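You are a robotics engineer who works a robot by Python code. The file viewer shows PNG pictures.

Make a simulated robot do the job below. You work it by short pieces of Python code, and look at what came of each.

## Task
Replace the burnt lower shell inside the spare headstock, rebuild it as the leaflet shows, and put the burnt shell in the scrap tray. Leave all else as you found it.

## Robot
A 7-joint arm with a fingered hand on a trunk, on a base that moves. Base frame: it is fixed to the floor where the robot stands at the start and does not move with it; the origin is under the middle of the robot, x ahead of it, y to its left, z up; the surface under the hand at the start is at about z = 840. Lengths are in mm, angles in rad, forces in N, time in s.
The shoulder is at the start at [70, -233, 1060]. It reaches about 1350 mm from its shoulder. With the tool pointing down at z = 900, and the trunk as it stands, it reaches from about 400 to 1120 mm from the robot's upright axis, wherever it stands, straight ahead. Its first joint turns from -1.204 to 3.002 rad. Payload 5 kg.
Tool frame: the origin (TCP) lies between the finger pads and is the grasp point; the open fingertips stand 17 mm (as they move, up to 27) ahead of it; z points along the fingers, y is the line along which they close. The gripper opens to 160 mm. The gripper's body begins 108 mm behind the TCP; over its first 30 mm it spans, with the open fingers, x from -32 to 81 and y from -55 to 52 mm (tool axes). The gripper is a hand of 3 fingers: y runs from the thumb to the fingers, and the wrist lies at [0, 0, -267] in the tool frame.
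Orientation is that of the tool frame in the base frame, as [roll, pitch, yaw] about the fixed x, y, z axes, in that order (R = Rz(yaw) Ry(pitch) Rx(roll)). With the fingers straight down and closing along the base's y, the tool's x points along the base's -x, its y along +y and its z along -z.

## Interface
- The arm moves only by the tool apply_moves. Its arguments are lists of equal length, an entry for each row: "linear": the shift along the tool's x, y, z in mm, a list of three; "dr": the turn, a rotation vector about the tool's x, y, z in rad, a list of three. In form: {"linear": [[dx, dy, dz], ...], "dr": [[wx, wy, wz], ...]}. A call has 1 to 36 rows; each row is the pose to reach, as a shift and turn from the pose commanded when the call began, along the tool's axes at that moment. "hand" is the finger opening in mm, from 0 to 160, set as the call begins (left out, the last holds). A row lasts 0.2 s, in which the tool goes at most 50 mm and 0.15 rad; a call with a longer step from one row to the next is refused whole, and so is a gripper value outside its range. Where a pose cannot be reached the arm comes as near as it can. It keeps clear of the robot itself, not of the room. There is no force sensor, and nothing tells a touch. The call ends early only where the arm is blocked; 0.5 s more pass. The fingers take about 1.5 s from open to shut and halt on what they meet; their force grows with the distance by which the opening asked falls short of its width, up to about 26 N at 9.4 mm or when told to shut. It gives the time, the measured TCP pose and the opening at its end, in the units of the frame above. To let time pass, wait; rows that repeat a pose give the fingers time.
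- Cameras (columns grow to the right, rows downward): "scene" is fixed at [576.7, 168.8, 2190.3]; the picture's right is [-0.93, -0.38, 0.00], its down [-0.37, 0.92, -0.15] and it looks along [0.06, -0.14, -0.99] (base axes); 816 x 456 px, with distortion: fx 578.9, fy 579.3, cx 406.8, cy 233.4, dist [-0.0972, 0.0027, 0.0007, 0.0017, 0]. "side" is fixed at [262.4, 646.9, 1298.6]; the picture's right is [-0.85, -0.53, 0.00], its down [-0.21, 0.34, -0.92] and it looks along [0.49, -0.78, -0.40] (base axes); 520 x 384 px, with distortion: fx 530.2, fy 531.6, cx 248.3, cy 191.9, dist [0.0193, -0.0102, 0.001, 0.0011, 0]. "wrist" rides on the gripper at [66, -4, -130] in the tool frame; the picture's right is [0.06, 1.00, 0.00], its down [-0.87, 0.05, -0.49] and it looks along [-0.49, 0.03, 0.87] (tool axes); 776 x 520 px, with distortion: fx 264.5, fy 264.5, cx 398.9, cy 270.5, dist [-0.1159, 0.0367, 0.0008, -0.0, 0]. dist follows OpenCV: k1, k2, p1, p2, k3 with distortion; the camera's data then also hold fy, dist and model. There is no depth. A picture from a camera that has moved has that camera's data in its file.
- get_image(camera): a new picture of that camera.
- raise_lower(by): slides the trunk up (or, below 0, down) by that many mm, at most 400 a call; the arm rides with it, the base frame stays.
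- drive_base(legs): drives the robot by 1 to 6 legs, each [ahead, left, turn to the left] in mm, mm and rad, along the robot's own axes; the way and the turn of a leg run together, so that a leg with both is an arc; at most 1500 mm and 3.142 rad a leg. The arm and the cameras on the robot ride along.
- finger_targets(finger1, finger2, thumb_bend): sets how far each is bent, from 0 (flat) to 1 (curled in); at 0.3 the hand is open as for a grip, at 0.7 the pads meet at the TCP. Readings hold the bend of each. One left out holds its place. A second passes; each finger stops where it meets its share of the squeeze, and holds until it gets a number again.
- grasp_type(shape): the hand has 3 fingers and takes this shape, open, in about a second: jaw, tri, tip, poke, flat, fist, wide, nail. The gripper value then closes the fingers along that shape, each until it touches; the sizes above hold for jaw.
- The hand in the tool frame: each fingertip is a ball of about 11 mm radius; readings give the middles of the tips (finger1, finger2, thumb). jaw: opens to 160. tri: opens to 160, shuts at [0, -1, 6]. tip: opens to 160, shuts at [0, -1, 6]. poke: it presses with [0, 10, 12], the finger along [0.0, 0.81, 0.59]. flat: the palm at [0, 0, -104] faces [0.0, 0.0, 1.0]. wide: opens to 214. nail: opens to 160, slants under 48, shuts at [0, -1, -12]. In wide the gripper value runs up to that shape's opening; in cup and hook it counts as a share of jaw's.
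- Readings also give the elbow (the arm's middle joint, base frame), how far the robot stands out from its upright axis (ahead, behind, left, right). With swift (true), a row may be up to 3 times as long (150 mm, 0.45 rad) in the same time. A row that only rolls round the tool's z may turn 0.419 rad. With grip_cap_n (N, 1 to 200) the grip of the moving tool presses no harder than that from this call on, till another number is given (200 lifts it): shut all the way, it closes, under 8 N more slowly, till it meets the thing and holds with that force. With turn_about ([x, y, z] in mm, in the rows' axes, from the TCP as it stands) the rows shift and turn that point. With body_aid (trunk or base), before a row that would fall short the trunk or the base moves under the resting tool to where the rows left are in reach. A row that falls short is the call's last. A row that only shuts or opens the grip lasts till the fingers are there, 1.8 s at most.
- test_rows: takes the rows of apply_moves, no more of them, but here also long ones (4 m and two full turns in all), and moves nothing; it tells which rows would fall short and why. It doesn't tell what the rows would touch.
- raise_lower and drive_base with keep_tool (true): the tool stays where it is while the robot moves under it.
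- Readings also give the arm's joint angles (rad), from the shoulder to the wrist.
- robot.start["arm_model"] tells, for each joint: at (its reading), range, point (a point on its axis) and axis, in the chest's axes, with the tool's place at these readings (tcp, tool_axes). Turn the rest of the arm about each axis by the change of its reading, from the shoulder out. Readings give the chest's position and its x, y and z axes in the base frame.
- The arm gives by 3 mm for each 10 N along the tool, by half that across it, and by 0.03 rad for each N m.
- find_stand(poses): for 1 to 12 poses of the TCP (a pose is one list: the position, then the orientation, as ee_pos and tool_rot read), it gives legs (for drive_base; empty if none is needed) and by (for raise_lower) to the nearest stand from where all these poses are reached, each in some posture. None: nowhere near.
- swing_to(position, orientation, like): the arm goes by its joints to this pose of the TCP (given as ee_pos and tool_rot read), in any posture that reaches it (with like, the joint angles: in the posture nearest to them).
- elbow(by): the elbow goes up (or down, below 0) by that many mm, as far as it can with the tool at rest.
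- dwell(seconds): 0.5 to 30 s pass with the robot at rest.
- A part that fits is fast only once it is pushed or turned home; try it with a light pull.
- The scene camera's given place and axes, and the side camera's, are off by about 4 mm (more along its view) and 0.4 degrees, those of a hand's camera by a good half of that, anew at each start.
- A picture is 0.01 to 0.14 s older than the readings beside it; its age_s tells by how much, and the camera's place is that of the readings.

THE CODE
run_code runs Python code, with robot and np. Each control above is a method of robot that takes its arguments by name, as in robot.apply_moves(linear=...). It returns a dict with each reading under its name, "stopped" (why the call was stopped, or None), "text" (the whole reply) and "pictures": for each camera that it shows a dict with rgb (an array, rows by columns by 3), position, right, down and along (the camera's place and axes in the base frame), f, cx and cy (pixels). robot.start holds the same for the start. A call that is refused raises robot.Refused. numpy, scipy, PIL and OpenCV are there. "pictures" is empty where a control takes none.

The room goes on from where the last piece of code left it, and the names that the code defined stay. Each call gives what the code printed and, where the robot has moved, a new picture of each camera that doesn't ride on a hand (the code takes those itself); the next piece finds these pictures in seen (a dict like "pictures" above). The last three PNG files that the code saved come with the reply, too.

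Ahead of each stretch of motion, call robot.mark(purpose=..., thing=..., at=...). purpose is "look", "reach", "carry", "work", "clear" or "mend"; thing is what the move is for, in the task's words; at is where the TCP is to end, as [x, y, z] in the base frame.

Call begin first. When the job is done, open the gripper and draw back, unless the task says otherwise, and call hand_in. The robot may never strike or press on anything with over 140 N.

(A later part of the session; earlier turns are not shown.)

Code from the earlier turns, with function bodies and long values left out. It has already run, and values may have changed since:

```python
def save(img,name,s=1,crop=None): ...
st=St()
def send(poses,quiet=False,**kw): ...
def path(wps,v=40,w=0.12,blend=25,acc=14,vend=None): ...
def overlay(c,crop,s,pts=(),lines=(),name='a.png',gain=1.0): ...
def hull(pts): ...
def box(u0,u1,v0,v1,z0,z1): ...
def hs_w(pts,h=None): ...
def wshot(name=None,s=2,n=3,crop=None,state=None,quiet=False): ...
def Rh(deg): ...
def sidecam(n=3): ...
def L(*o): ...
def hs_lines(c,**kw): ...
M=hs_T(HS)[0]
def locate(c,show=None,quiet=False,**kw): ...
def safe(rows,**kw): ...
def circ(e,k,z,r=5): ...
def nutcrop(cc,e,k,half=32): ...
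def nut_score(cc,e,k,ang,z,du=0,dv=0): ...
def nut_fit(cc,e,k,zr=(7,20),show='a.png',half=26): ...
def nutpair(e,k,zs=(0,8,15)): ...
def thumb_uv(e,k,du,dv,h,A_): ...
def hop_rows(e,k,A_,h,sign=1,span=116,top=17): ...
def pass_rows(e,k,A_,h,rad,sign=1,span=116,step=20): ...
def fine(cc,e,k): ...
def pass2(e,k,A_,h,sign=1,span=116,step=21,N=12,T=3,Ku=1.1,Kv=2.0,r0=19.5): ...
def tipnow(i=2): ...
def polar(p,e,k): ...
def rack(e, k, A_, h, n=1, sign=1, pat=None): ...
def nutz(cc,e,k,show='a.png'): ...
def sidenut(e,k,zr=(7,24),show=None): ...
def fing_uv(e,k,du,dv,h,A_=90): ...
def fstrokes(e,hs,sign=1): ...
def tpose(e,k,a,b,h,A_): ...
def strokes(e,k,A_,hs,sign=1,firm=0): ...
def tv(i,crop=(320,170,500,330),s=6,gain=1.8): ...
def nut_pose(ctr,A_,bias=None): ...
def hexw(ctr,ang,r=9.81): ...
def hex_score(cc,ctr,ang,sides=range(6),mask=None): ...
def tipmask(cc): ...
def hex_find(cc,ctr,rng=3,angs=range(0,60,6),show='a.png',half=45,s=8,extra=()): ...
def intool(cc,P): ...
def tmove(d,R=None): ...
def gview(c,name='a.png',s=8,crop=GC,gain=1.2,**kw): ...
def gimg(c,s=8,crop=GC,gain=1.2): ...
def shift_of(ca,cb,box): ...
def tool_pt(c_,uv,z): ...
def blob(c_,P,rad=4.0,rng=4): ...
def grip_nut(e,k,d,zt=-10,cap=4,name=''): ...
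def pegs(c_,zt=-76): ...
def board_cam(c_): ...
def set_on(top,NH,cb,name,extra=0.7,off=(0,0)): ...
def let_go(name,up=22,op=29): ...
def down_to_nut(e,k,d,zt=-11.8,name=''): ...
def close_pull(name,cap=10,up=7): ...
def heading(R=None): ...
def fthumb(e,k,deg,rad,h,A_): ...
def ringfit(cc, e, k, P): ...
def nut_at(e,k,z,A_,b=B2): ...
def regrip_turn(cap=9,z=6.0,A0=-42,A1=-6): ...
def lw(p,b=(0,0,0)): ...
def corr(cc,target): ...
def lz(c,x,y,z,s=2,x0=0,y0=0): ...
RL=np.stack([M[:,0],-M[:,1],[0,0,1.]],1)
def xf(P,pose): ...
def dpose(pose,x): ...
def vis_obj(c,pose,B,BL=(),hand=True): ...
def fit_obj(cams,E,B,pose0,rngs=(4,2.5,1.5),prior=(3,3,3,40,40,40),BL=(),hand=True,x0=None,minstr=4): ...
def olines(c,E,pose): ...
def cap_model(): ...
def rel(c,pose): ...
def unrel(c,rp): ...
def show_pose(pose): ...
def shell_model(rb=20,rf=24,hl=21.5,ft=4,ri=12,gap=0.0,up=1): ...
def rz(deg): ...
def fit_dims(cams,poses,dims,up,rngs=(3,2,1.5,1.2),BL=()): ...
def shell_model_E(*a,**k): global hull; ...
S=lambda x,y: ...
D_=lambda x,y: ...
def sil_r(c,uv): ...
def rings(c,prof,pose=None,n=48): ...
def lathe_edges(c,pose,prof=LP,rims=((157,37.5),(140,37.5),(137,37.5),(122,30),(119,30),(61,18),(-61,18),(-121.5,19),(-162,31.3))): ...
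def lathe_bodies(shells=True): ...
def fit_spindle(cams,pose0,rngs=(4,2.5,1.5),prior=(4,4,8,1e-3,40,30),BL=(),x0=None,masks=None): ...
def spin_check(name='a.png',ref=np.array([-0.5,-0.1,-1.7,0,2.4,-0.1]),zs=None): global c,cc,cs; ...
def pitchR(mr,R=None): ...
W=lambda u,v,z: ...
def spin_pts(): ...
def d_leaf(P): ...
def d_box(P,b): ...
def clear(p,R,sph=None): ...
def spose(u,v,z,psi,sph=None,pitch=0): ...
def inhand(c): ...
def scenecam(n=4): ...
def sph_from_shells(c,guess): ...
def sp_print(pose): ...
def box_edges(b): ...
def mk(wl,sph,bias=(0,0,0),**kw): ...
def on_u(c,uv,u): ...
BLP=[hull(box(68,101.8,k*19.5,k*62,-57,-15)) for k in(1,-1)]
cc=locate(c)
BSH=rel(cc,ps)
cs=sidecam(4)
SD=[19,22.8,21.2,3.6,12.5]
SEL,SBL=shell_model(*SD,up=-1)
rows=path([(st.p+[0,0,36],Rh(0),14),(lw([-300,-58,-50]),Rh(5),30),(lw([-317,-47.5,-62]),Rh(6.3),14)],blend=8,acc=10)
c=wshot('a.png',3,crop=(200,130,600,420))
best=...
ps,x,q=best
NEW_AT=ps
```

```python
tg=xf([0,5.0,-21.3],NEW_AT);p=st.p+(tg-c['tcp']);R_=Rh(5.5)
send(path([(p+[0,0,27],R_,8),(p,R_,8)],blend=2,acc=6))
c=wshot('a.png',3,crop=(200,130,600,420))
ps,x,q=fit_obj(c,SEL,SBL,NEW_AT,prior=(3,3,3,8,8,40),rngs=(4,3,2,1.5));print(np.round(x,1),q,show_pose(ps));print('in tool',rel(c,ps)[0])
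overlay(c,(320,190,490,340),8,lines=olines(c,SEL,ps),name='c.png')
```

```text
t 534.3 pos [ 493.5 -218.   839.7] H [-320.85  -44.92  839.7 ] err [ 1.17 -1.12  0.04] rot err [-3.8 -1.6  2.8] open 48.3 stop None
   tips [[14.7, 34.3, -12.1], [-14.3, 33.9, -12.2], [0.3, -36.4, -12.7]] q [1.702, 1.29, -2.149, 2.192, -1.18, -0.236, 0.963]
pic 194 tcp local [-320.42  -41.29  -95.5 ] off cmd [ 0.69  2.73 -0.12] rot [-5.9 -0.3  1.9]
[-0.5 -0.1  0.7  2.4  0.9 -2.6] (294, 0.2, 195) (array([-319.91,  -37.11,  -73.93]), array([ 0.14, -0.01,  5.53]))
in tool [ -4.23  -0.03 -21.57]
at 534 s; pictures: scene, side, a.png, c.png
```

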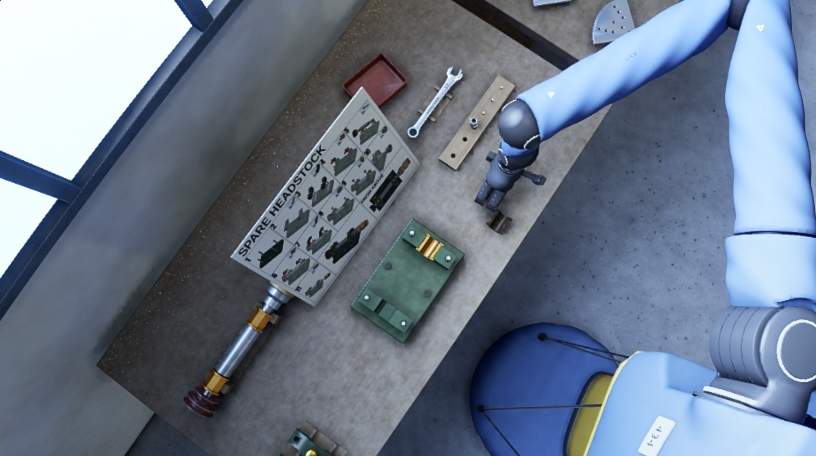

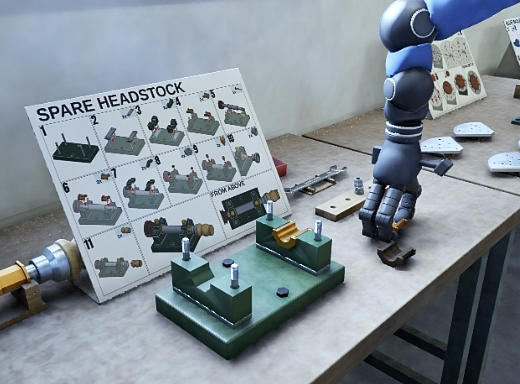

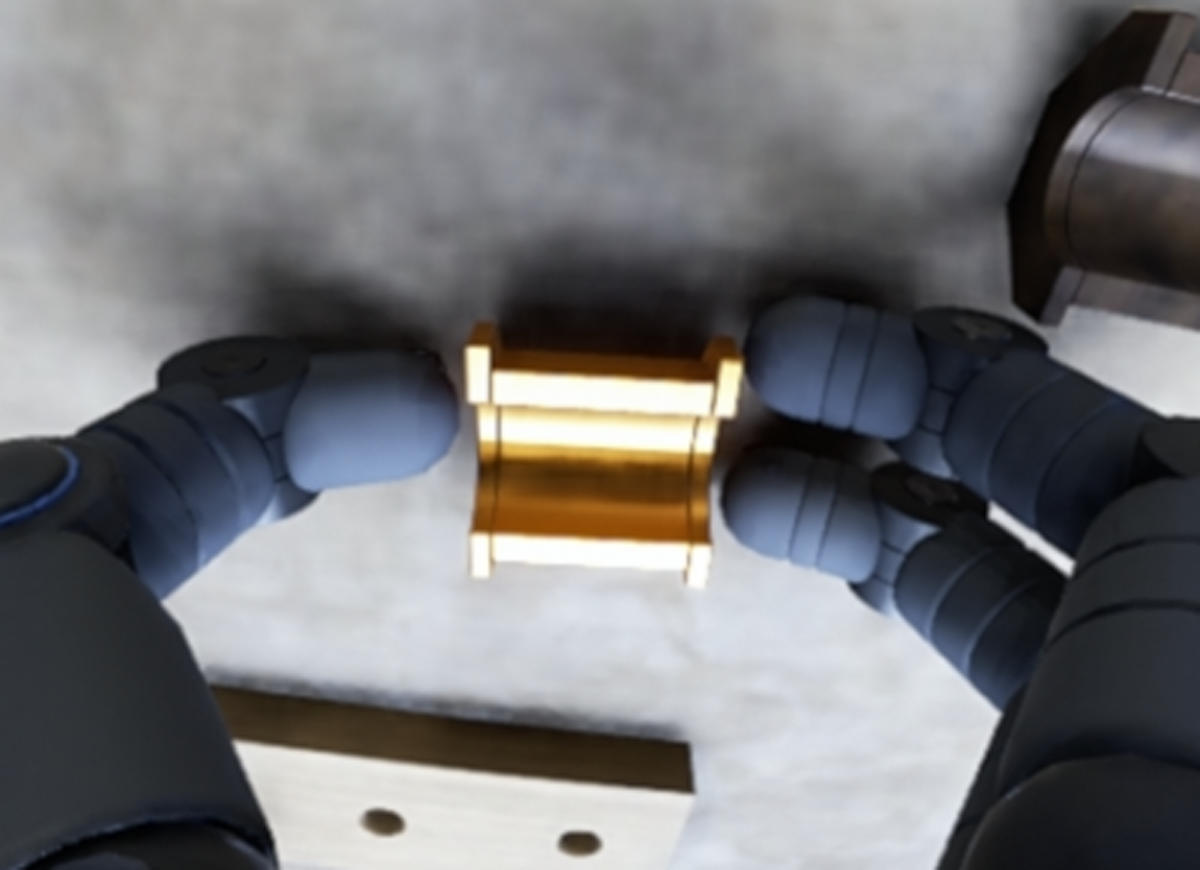

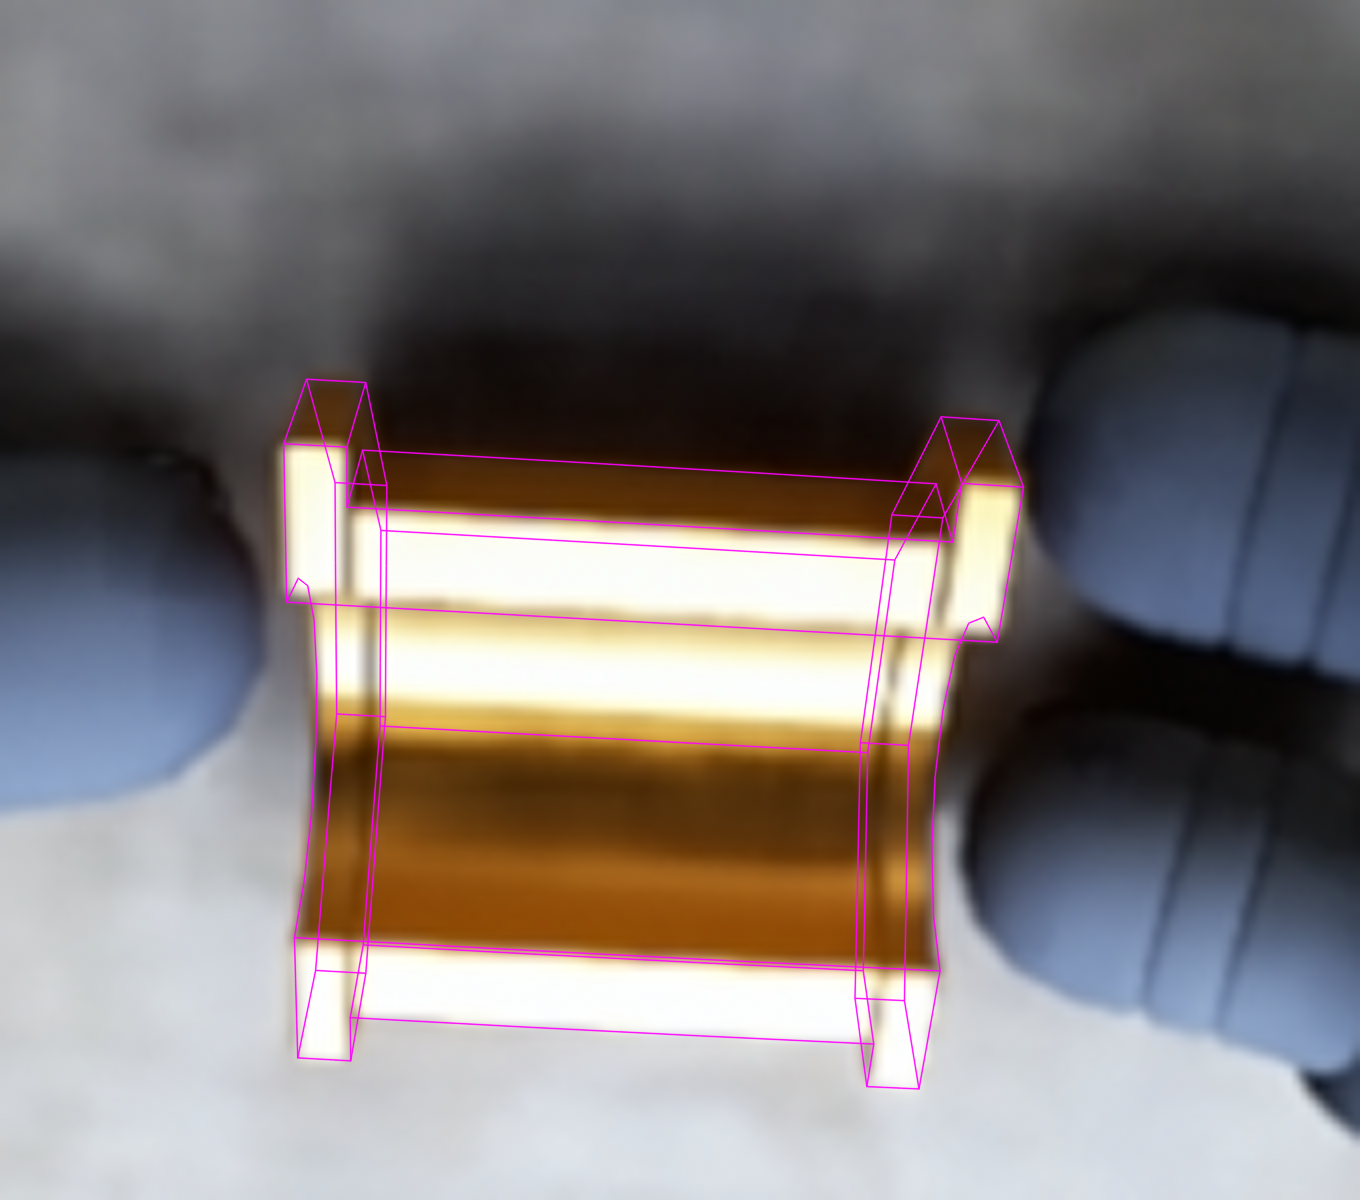

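```python
NSH=rel(c,ps)
robot.mark(purpose='carry',thing='new shell',at=lw([84.9,-5,-37]).tolist())
send([tmove([1.3,0,0.8])]*4,hand=0,grip_cap_n=8)
send([(st.p+[0,0,z],st.R) for z in (2,6,13,22,28)])
c=wshot('a.png',3,crop=(200,130,600,420))
ps,x,q=fit_obj(c,SEL,SBL,unrel(c,NSH),prior=(3,3,3,100,100,40),rngs=(4,3,2,1.5));print(np.round(x,1),q,show_pose(ps));NSH=rel(c,ps);print('in tool',NSH[0])
overlay(c,(320,190,490,340),8,lines=olines(c,SEL,ps),name='c.png')
```

```text
t 535.6 pos [ 492.2 -216.9  838.7] H [-320.06  -46.43  838.7 ] err [ 1.16 -0.17 -0.16] rot err [-0.7 -0.9  3.8] open 40.1 stop None
   tips [[15.2, 30.2, -12.3], [-15.4, 29.7, -11.8], [-0.1, -31.4, -14.2]] q [1.698, 1.295, -2.147, 2.192, -1.176, -0.236, 0.958]
t 537.0 pos [ 493.4 -217.   865.8] H [-319.9   -45.24  865.8 ] err [ 2.36 -0.27 -1.06] rot err [-2.7 -0.7  1.8] open 39.8 stop None
   tips [[15.2, 30.2, -12.3], [-15.4, 29.7, -11.8], [-0.1, -31.4, -14.2]] q [1.731, 1.312, -2.115, 2.218, -1.234, -0.206, 0.979]
pic 195 tcp local [-321.25  -43.22  -68.8 ] off cmd [-0.02  2.1  -0.62] rot [-1.1 -0.6  1.5]
[-0.  -1.9 -0.2 17.  -0.7  2. ] (248, 0.19, 164) (array([-320.71,  -37.13,  -47.45]), array([ 1.14, -0.28,  5.63]))
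in tool [ -6.13  -0.08 -21.35]
at 537 s; pictures: scene, side, a.png, c.png
```

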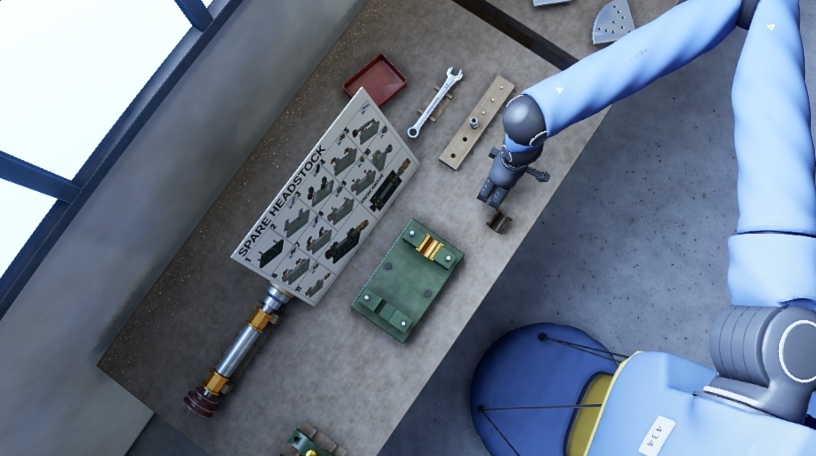

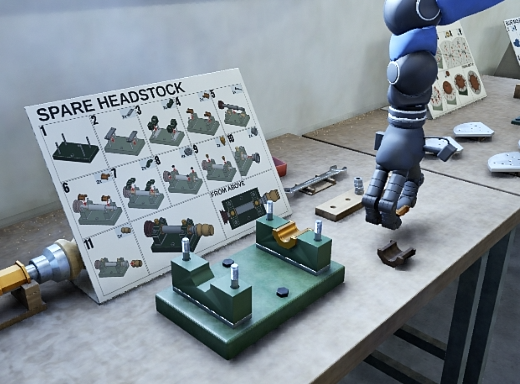

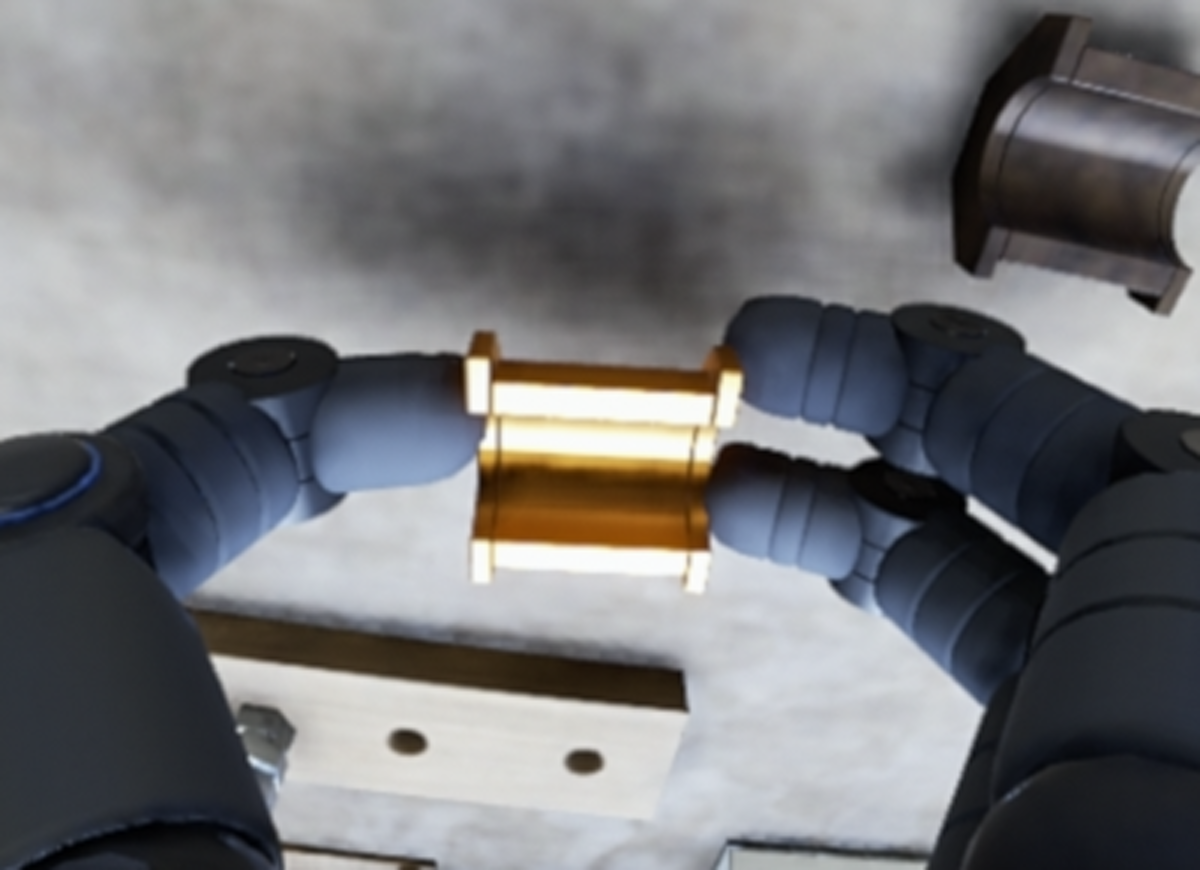

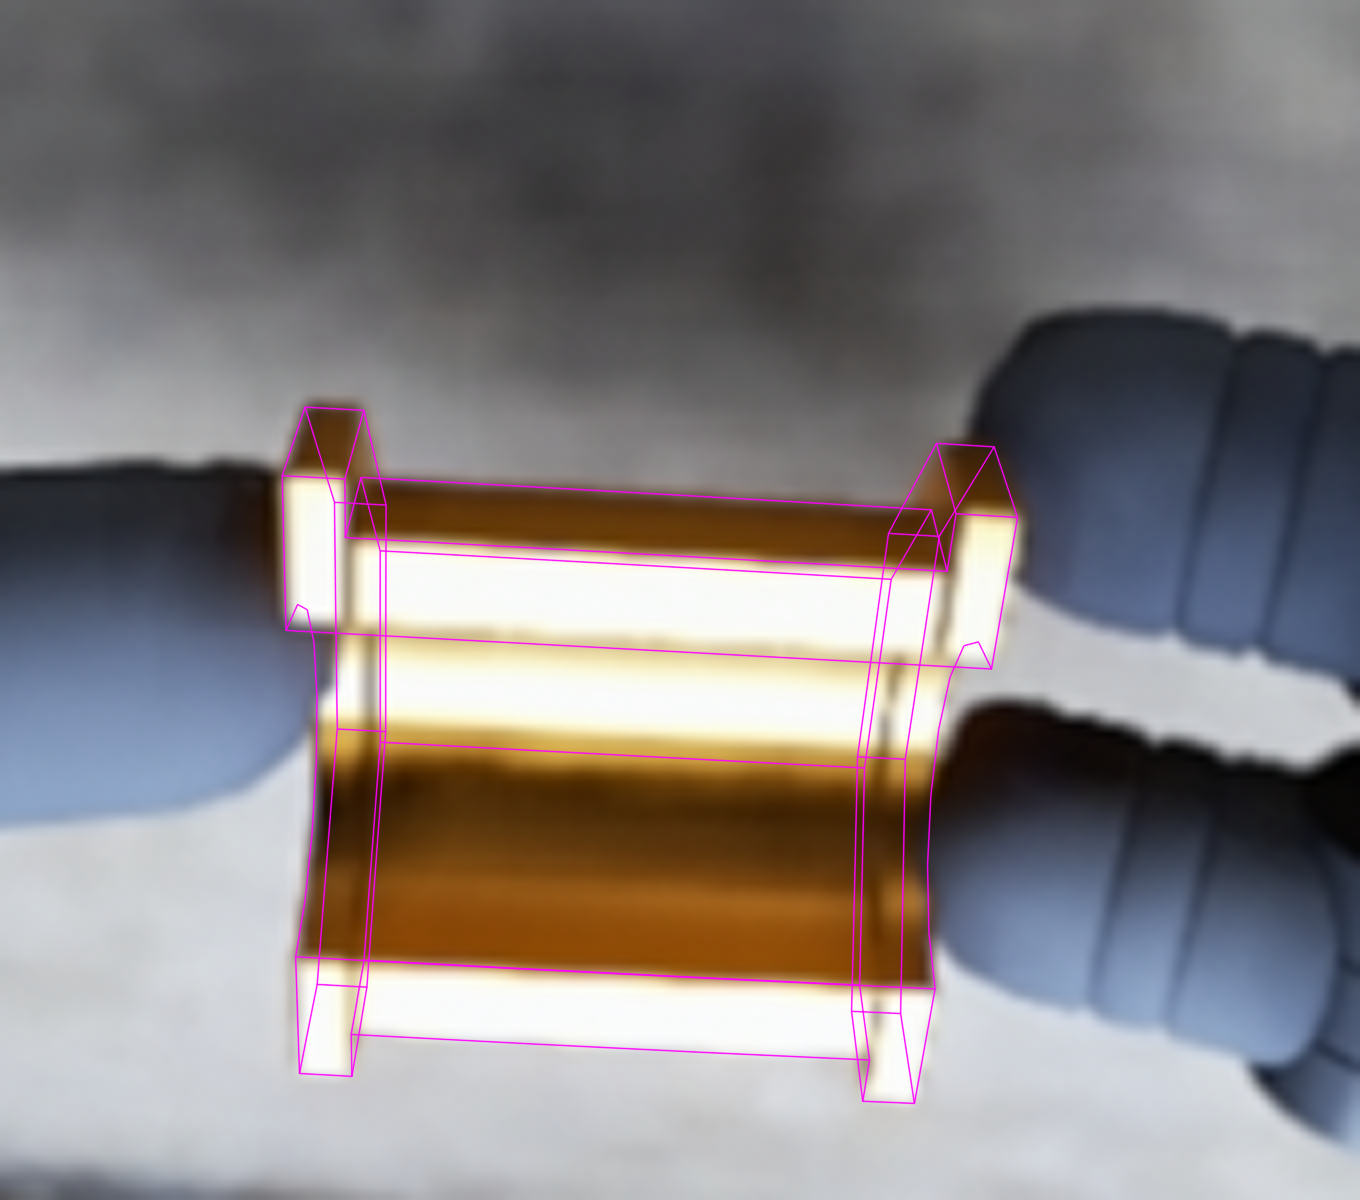

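```python
rows=path([(lw([-290,-38,20]),Rh(4),30),(lw([-150,-15,52]),Rh(1),45),(lw([70,-8,48]),Rh(0),42),(lw([84.9,-7.6,10]),Rh(0),22),(lw([84.9,-7.6,-21]),Rh(0),12)],blend=14,acc=12)
safe(rows)
c=wshot('a.png',3,crop=(200,130,600,420));cc=locate(c)
ps,x,q=fit_obj(cc,SEL,SBL,unrel(cc,NSH),prior=(3,3,3,100,100,40),rngs=(4,3,2,1.5));print(np.round(x,1),q,show_pose(ps));NSH=rel(cc,ps);print('in tool',NSH[0])
overlay(cc,(320,150,490,350),7,lines=olines(cc,SEL,ps)+hs_lines(cc,caps=(),nuts=()),name='c.png')
```

```text
t 541.0 pos [616.4 172.7 912. ] H [ 87.26 -10.3  912.  ] err [ 1.32  0.87 -2.05] rot err [-3.3  1.7  1.8] open 39.9 stop None
   tips [[15.2, 30.2, -12.3], [-15.4, 29.7, -11.8], [-0.1, -31.4, -14.2]] q [1.742, 0.482, -2.002, 2.063, -1.196, -0.03, 1.754]
pic 196 tcp local [ 87.01  -5.37 -22.64] off cmd [ 2.11  2.23 -1.64] rot [-3.1  1.9  4.2]
  fit: tcp shift [-0.37 -0.8   2.77] rot [-0.   -0.78  1.94] n 324 md 0.19
[-0.3  0.2  0.4 -3.7 -7.5 -9.4] (246, 0.19, 165) (array([86.39, -0.23,  1.93]), array([ 0.98, -0.63, -0.16]))
in tool [ -5.92  -0.36 -21.8 ]
at 541 s; pictures: scene, side, a.png, c.png
```

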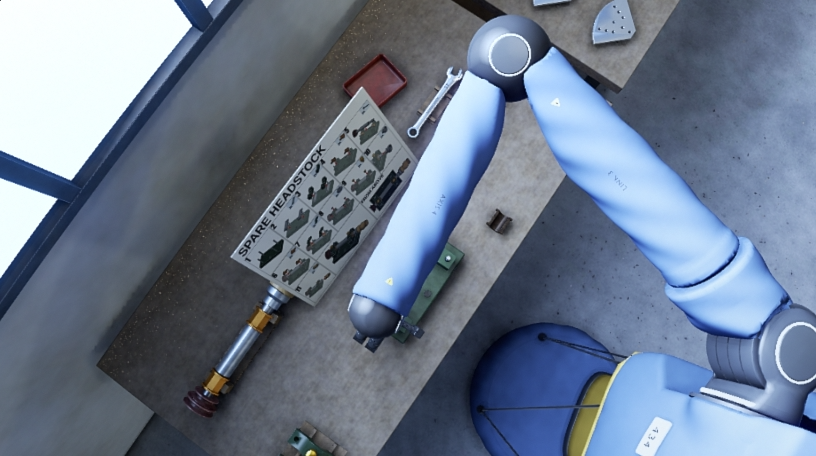

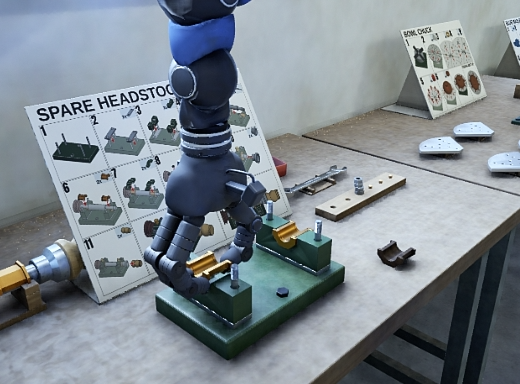

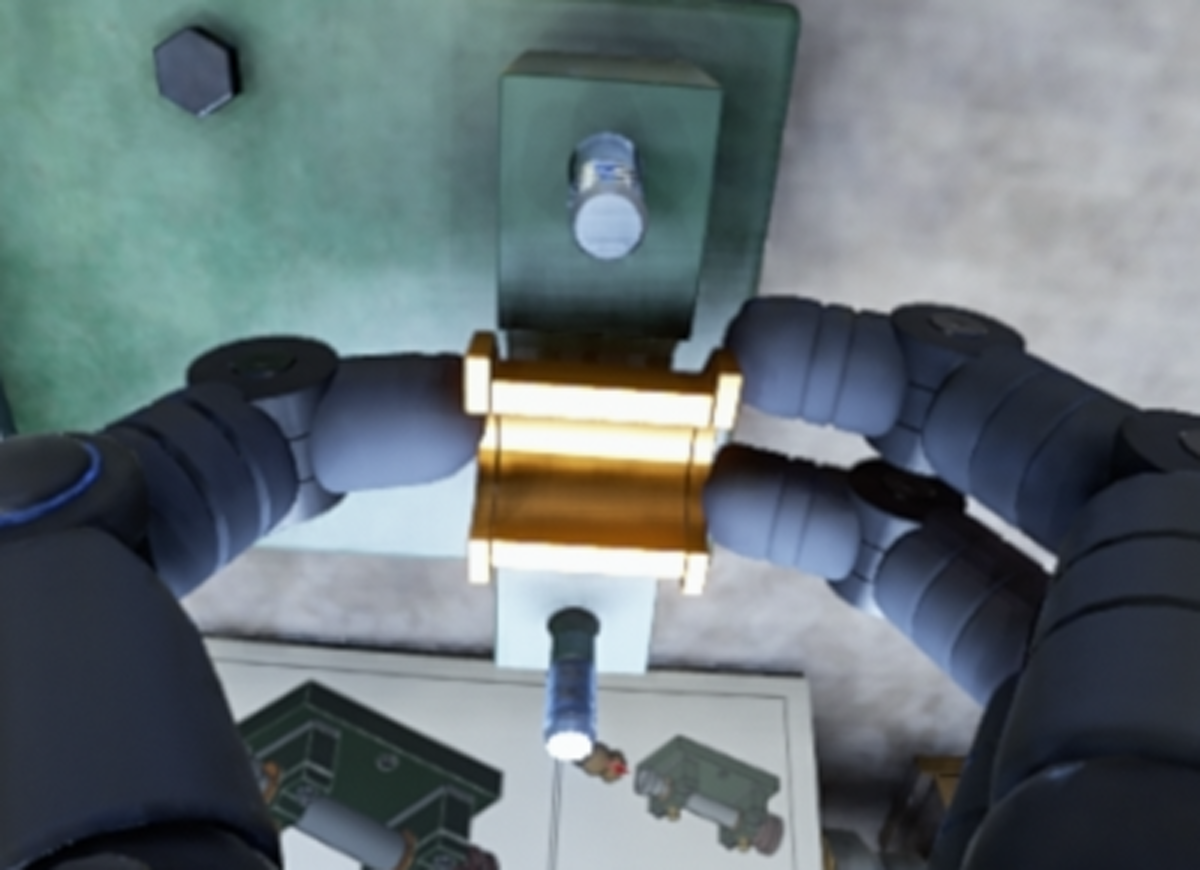

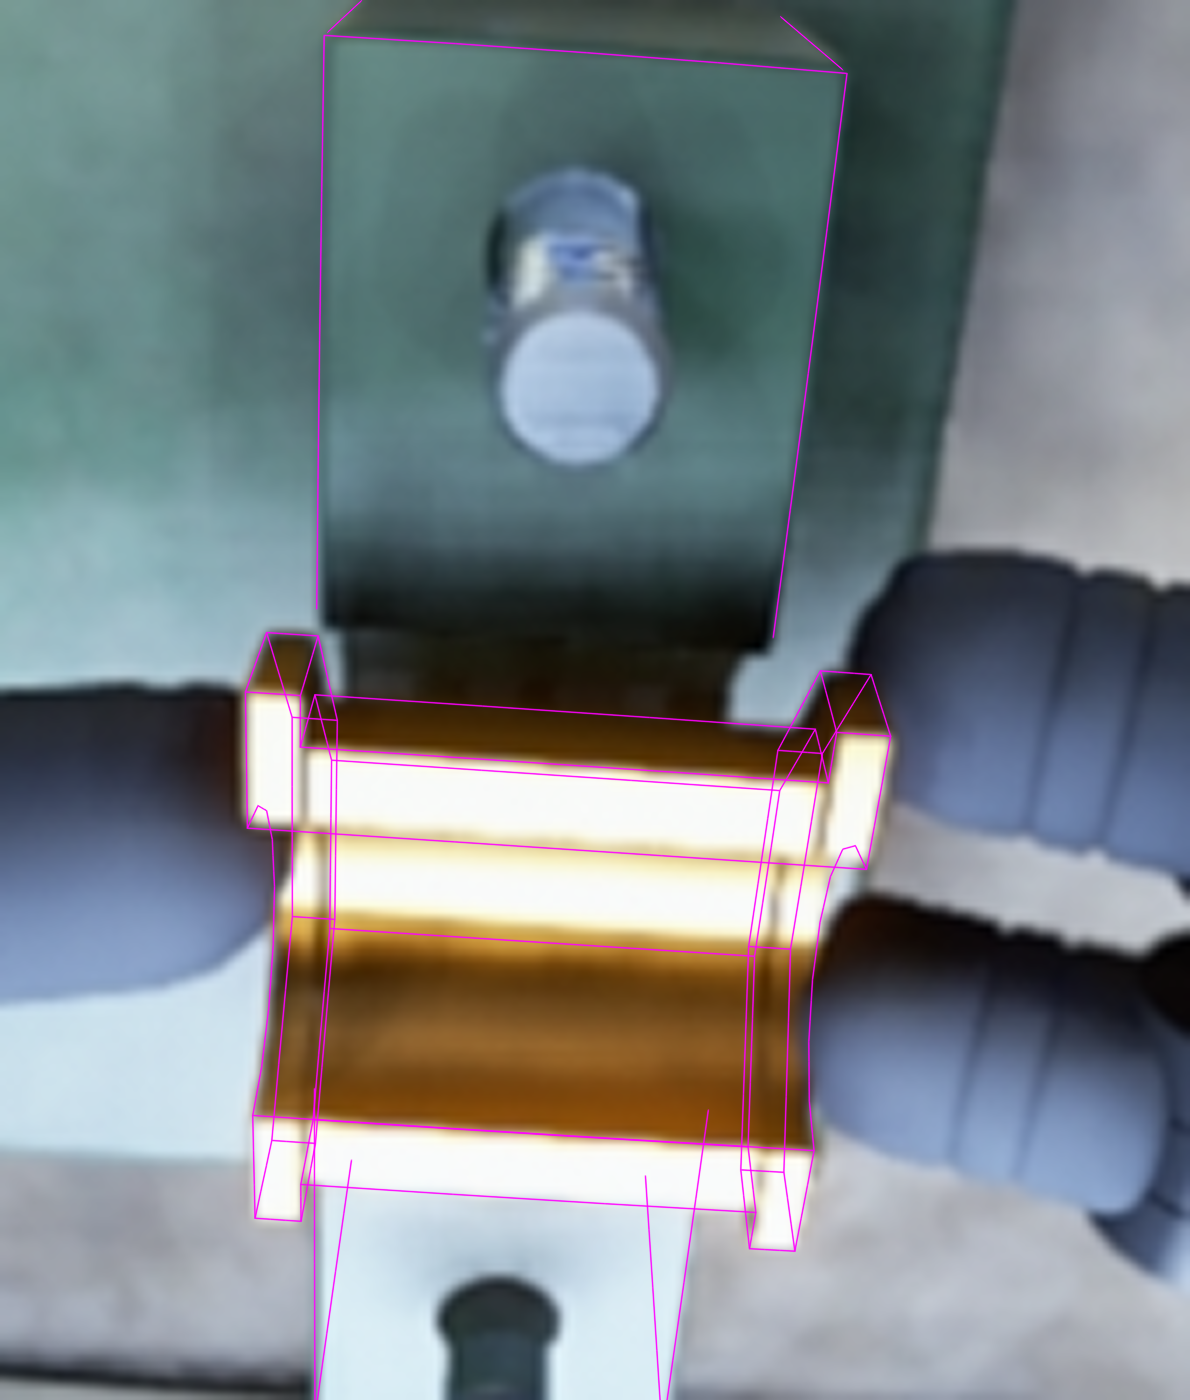

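```python
def shell_look():
    global c,cc,ps,NSH
    c=wshot(quiet=True);cc=locate(c,quiet=True)
    ps,x,q=fit_obj(cc,SEL,SBL,unrel(cc,NSH),prior=(3,3,3,100,100,40),rngs=(4,3,2,1.5),BL=BLP);NSH=rel(cc,ps);print(np.round(x,1),q,show_pose(ps))
    overlay(cc,(320,150,490,350),7,lines=olines(cc,SEL,ps)+hs_lines(cc,caps=(),nuts=()),name='c.png')
send([(st.p+M@np.array(d_),st.R) for d_ in([-0.8,0,-1.5],[-1.1,0,-3.2])])
shell_look()
```

```text
t 541.7 pos [615.9 171.4 908.9] H [ 85.88 -10.51 908.9 ] err [ 1.06  0.64 -1.95] rot err [-1.3  1.3  1.8] open 39.9 stop None
   tips [[15.2, 30.2, -12.3], [-15.4, 29.7, -11.8], [-0.1, -31.4, -14.2]] q [1.738, 0.485, -2.004, 2.063, -1.194, -0.035, 1.752]
[ 0.1  0.1  0.2  8.5  0.5 -0.9] (239, 0.23, 152) (array([84.98, -0.93,  0.28]), array([ 1.48, -0.7 , -0.23]))
at 542 s; pictures: scene, side, c.png
```

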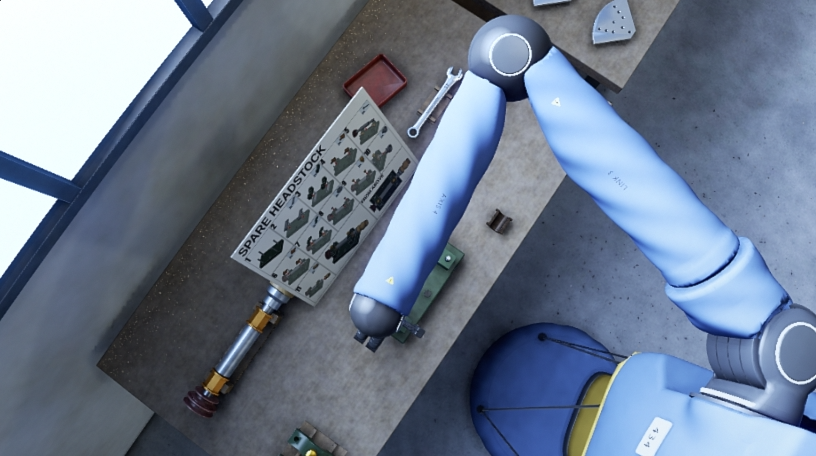

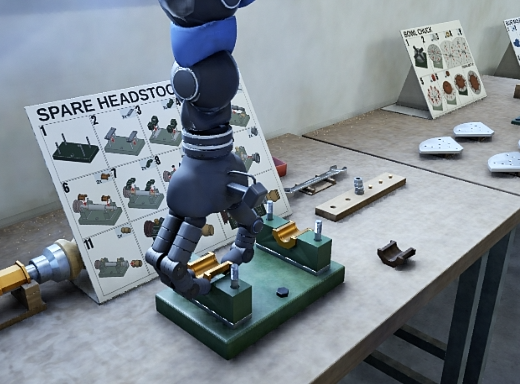

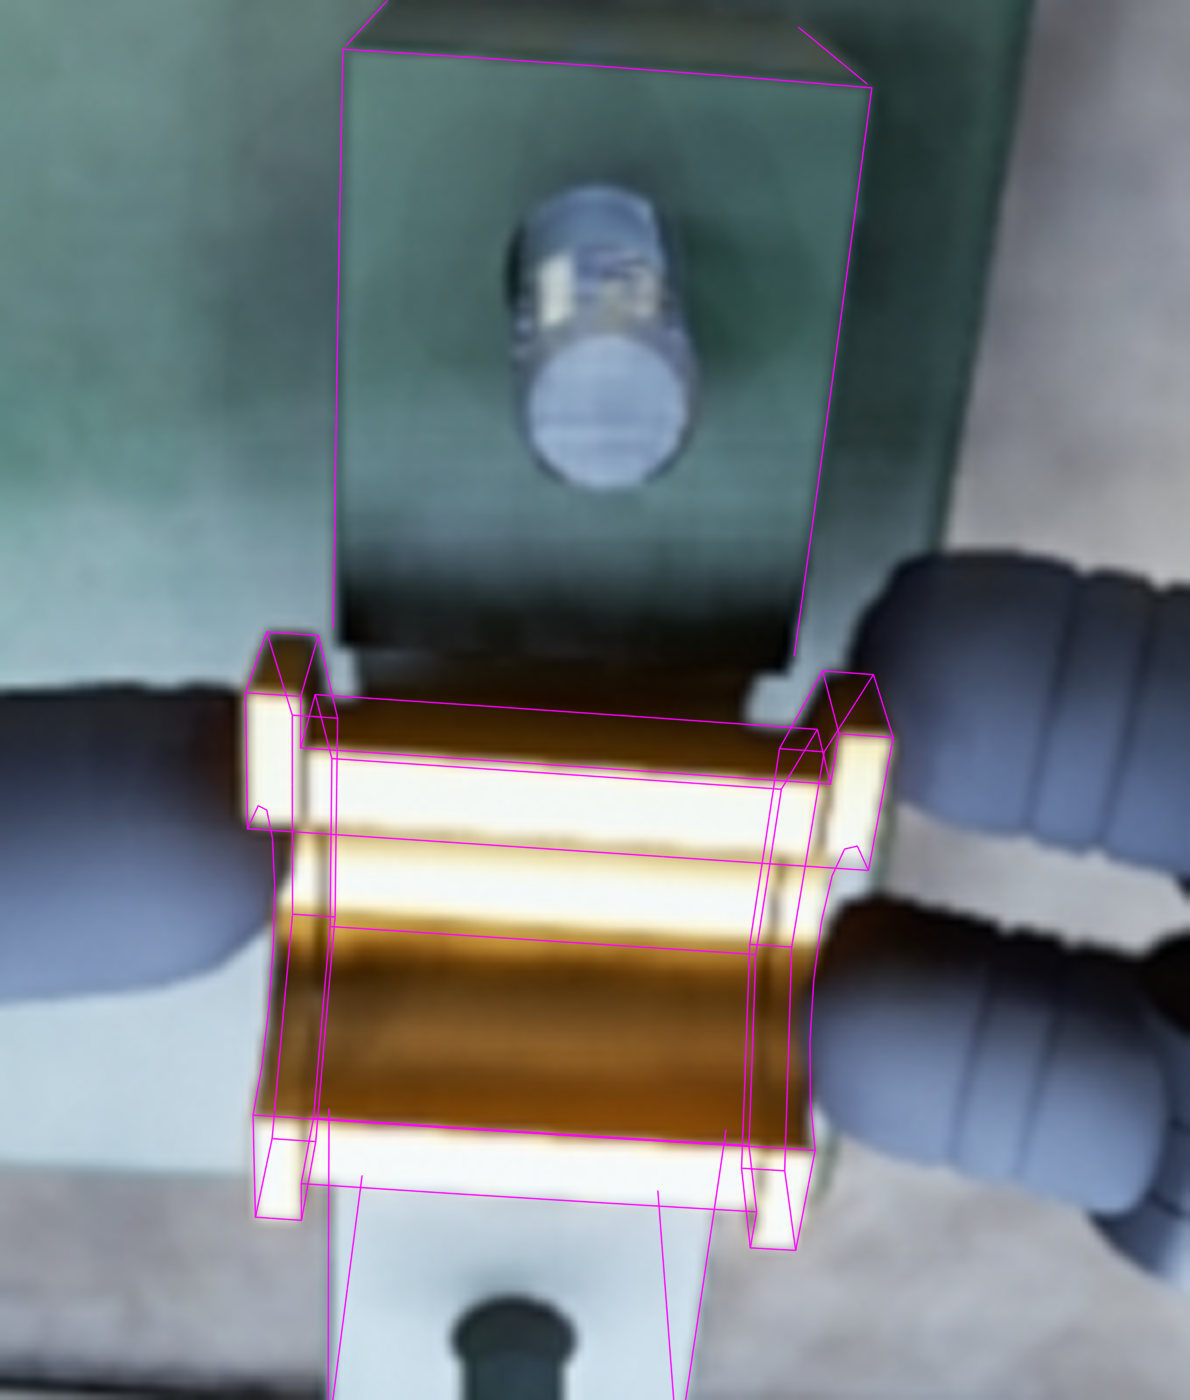

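```python
send([(st.p+M@np.array([0.1,0.5*min(1,-z/4),z]),st.R) for z in(-2,-4.5,-7.5,-10.5,-13.5,-15.5,-16.8)])
shell_look()
cs=sidecam(4);save(cs['rgb'],'b.png',9,(130,200,290,330))
```

```text
t 543.3 pos [616.1 171.8 894.1] H [ 86.31 -10.4  894.1 ] err [0.75 1.05 0.05] rot err [-1.3  1.3  1.8] open 40.2 stop None
   tips [[15.2, 30.2, -12.3], [-14.8, 29.7, -13.0], [-0.1, -31.4, -14.2]] q [1.716, 0.483, -2.011, 2.051, -1.185, -0.056, 1.742]
[  0.1   0.2   0.7 -10.6   6.   -0.5] (196, 0.37, 112) (array([ 84.35,  -0.4 , -14.08]), array([ 0.84, -0.45, -0.2 ]))
at 543 s; pictures: scene, side, c.png, b.png
```

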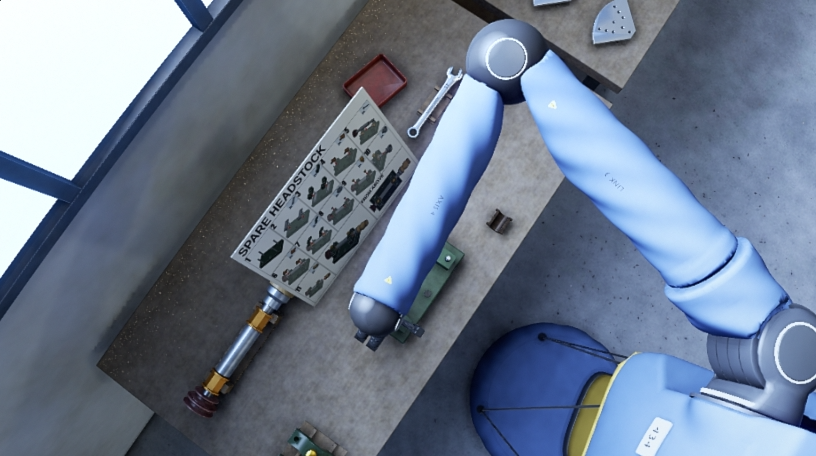

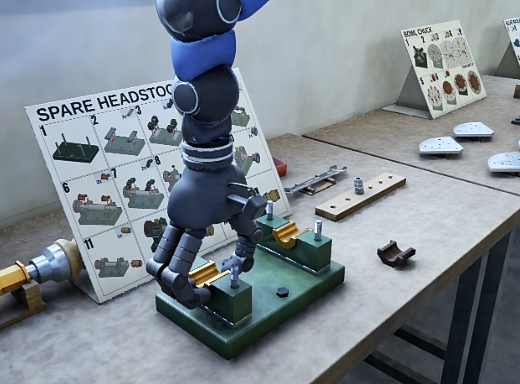

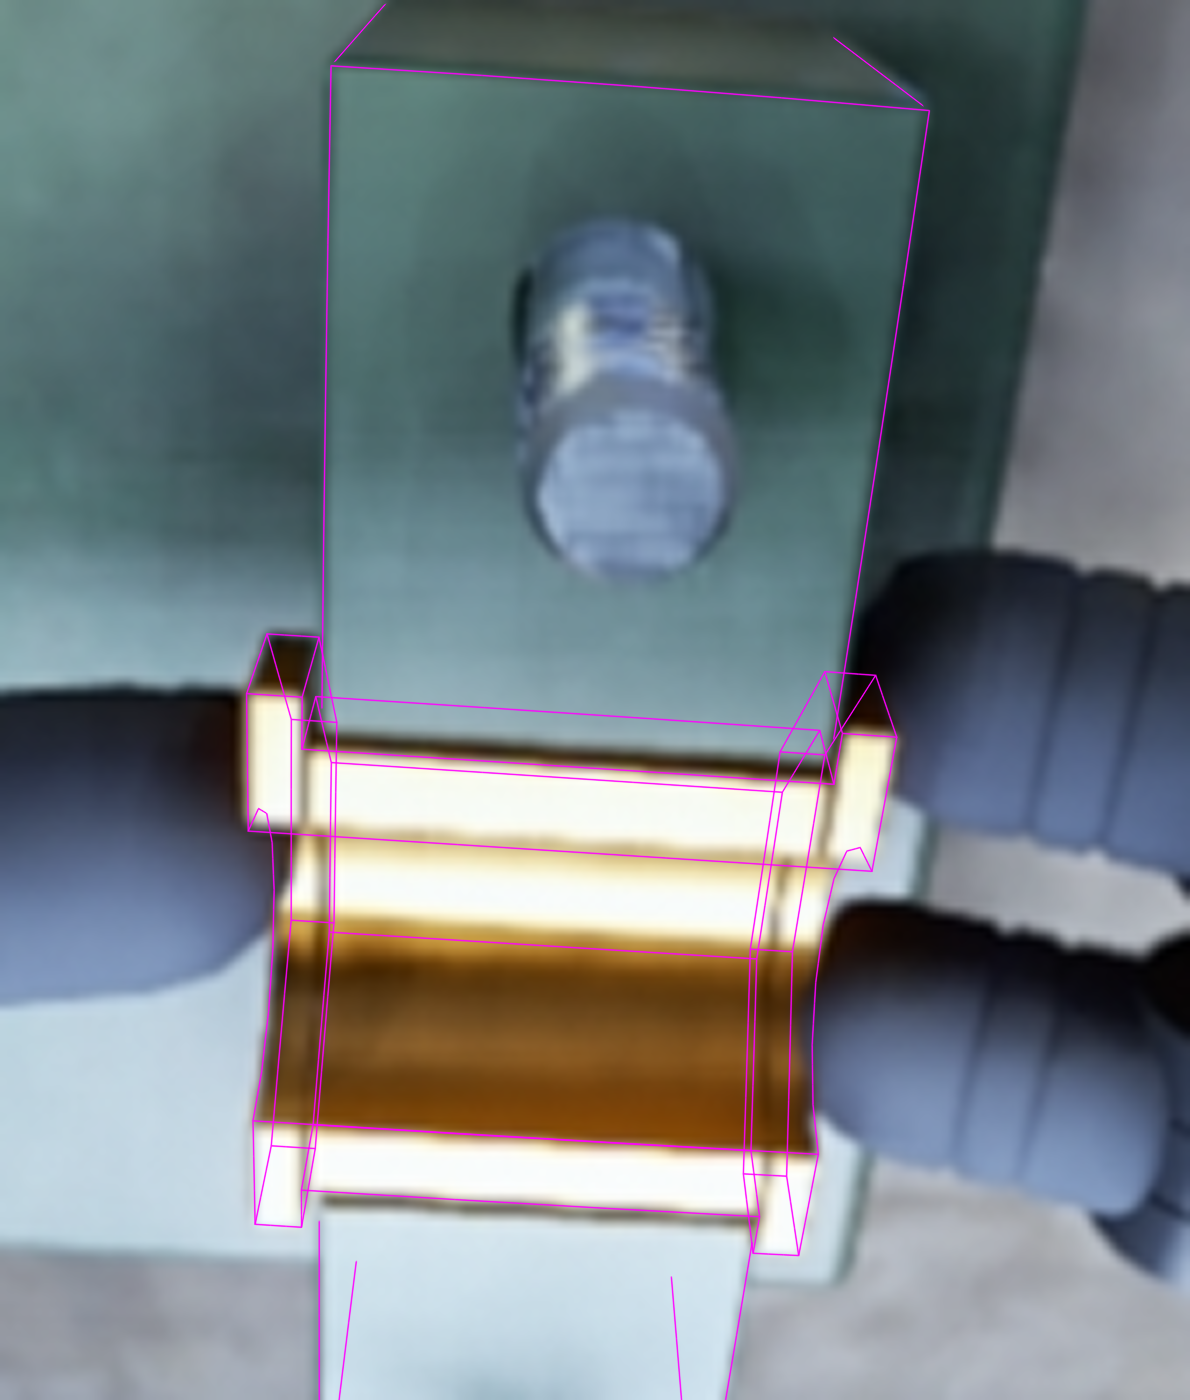

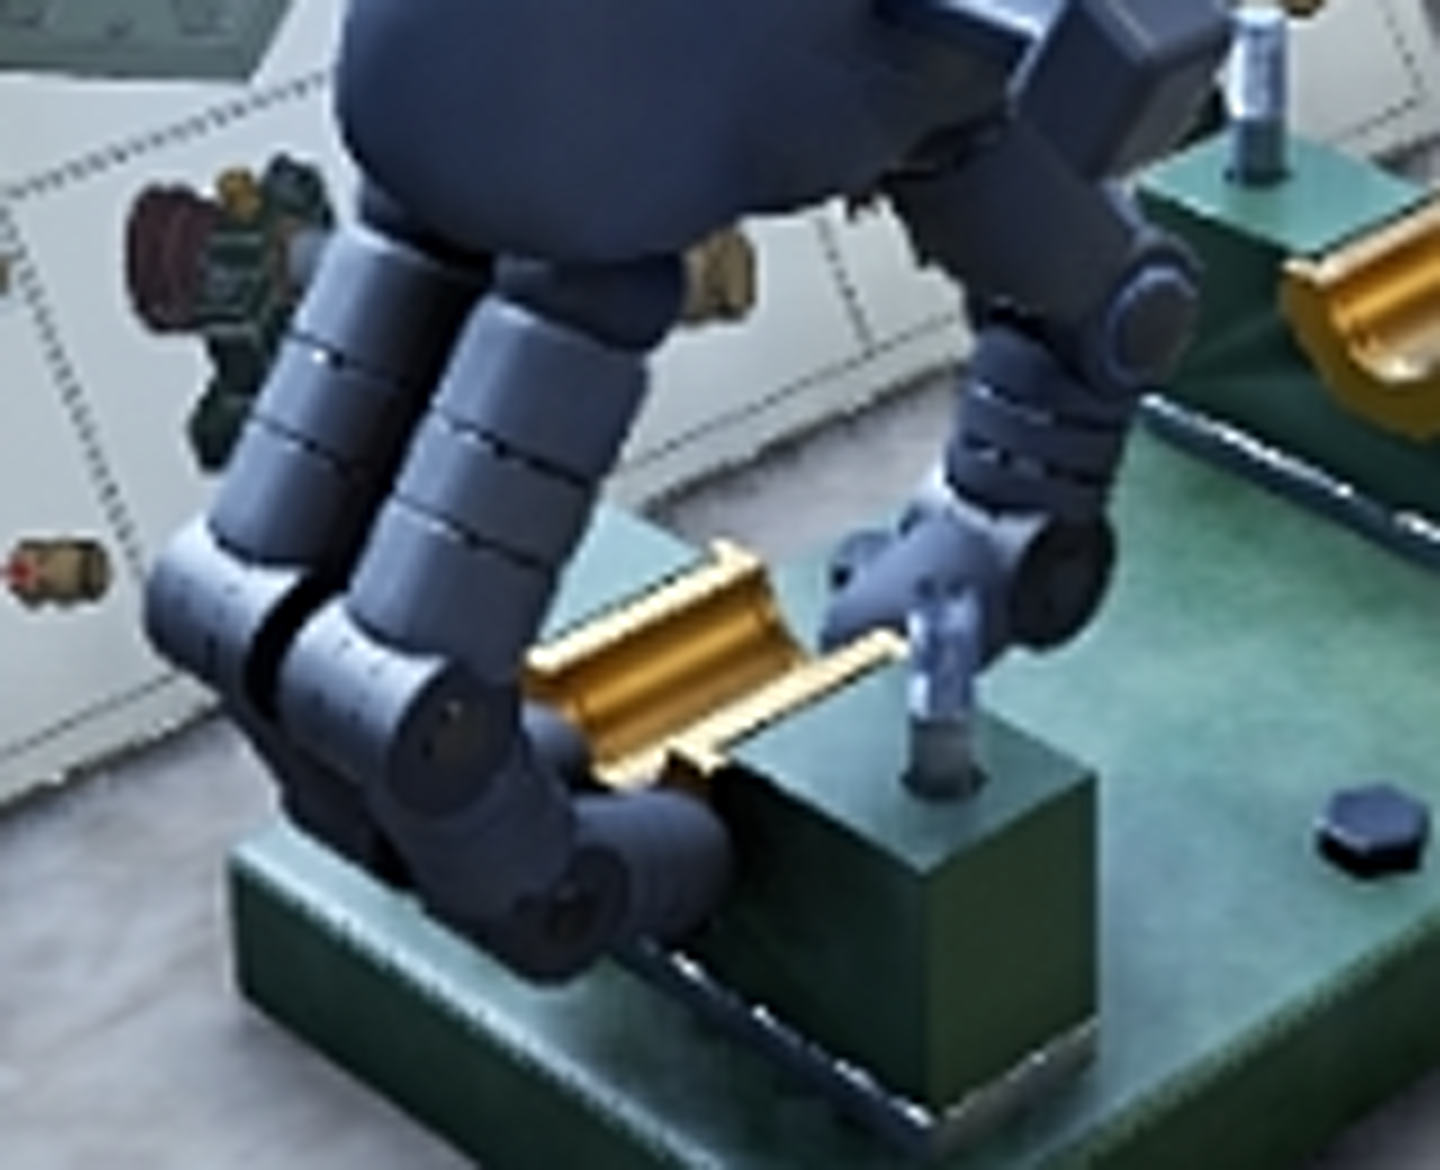

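```python
robot.mark(purpose='clear',thing='new shell',at=lw([88,-6,20]).tolist())
send([(st.p+[0,0,0.5],st.R)],hand=54,grip_cap_n=200,quiet=True)
send(path([(st.p+[0,0,52],st.R,16)],acc=9))
c=wshot('a.png',2);cc=locate(c)
for e in(1,-1):
    BL_=[hull(box(e*84.9-16.9,e*84.9+16.9,k*19.5,k*62,-57,-15)) for k in(1,-1)]
    ps,x,q=fit_obj(cc,SEL,SBL,(hs_w([e*84.9,0,-15.2]),RL),BL=BL_,prior=(2,2,2,15,15,20));print(e,np.round(x,1),q)
cs=sidecam(6);save(cs['rgb'],'b.png',8,(160,190,340,330))
```

```text
t 546.2 pos [614.1 171.4 945.4] H [ 85.49 -12.26 945.4 ] err [-1.25  0.65 -1.15] rot err [-1.8 -0.6  1.8] open 53.5 stop None
   tips [[15.0, 37.1, -6.7], [-15.2, 37.8, -6.8], [-0.2, -38.8, -8.9]] q [1.787, 0.496, -1.977, 2.089, -1.22, 0.016, 1.77]
pic 199 tcp local [84.12 -5.53 11.03] off cmd [ 0.22  1.57 -0.47] rot [-2.5  0.8  1.7]
  fit: tcp shift [ 0.04 -1.16  1.4 ] rot [ 0.97 -0.91  4.1 ] n 240 md 0.2
1 [-0.2  0.1  0.6  3.   5.6 -6.5] (207, 0.32, 120)
-1 [-0.   0.1  0.1  7.5 10.3 -2.2] (242, 0.33, 137)
at 546 s; pictures: scene, side, a.png, b.png
```

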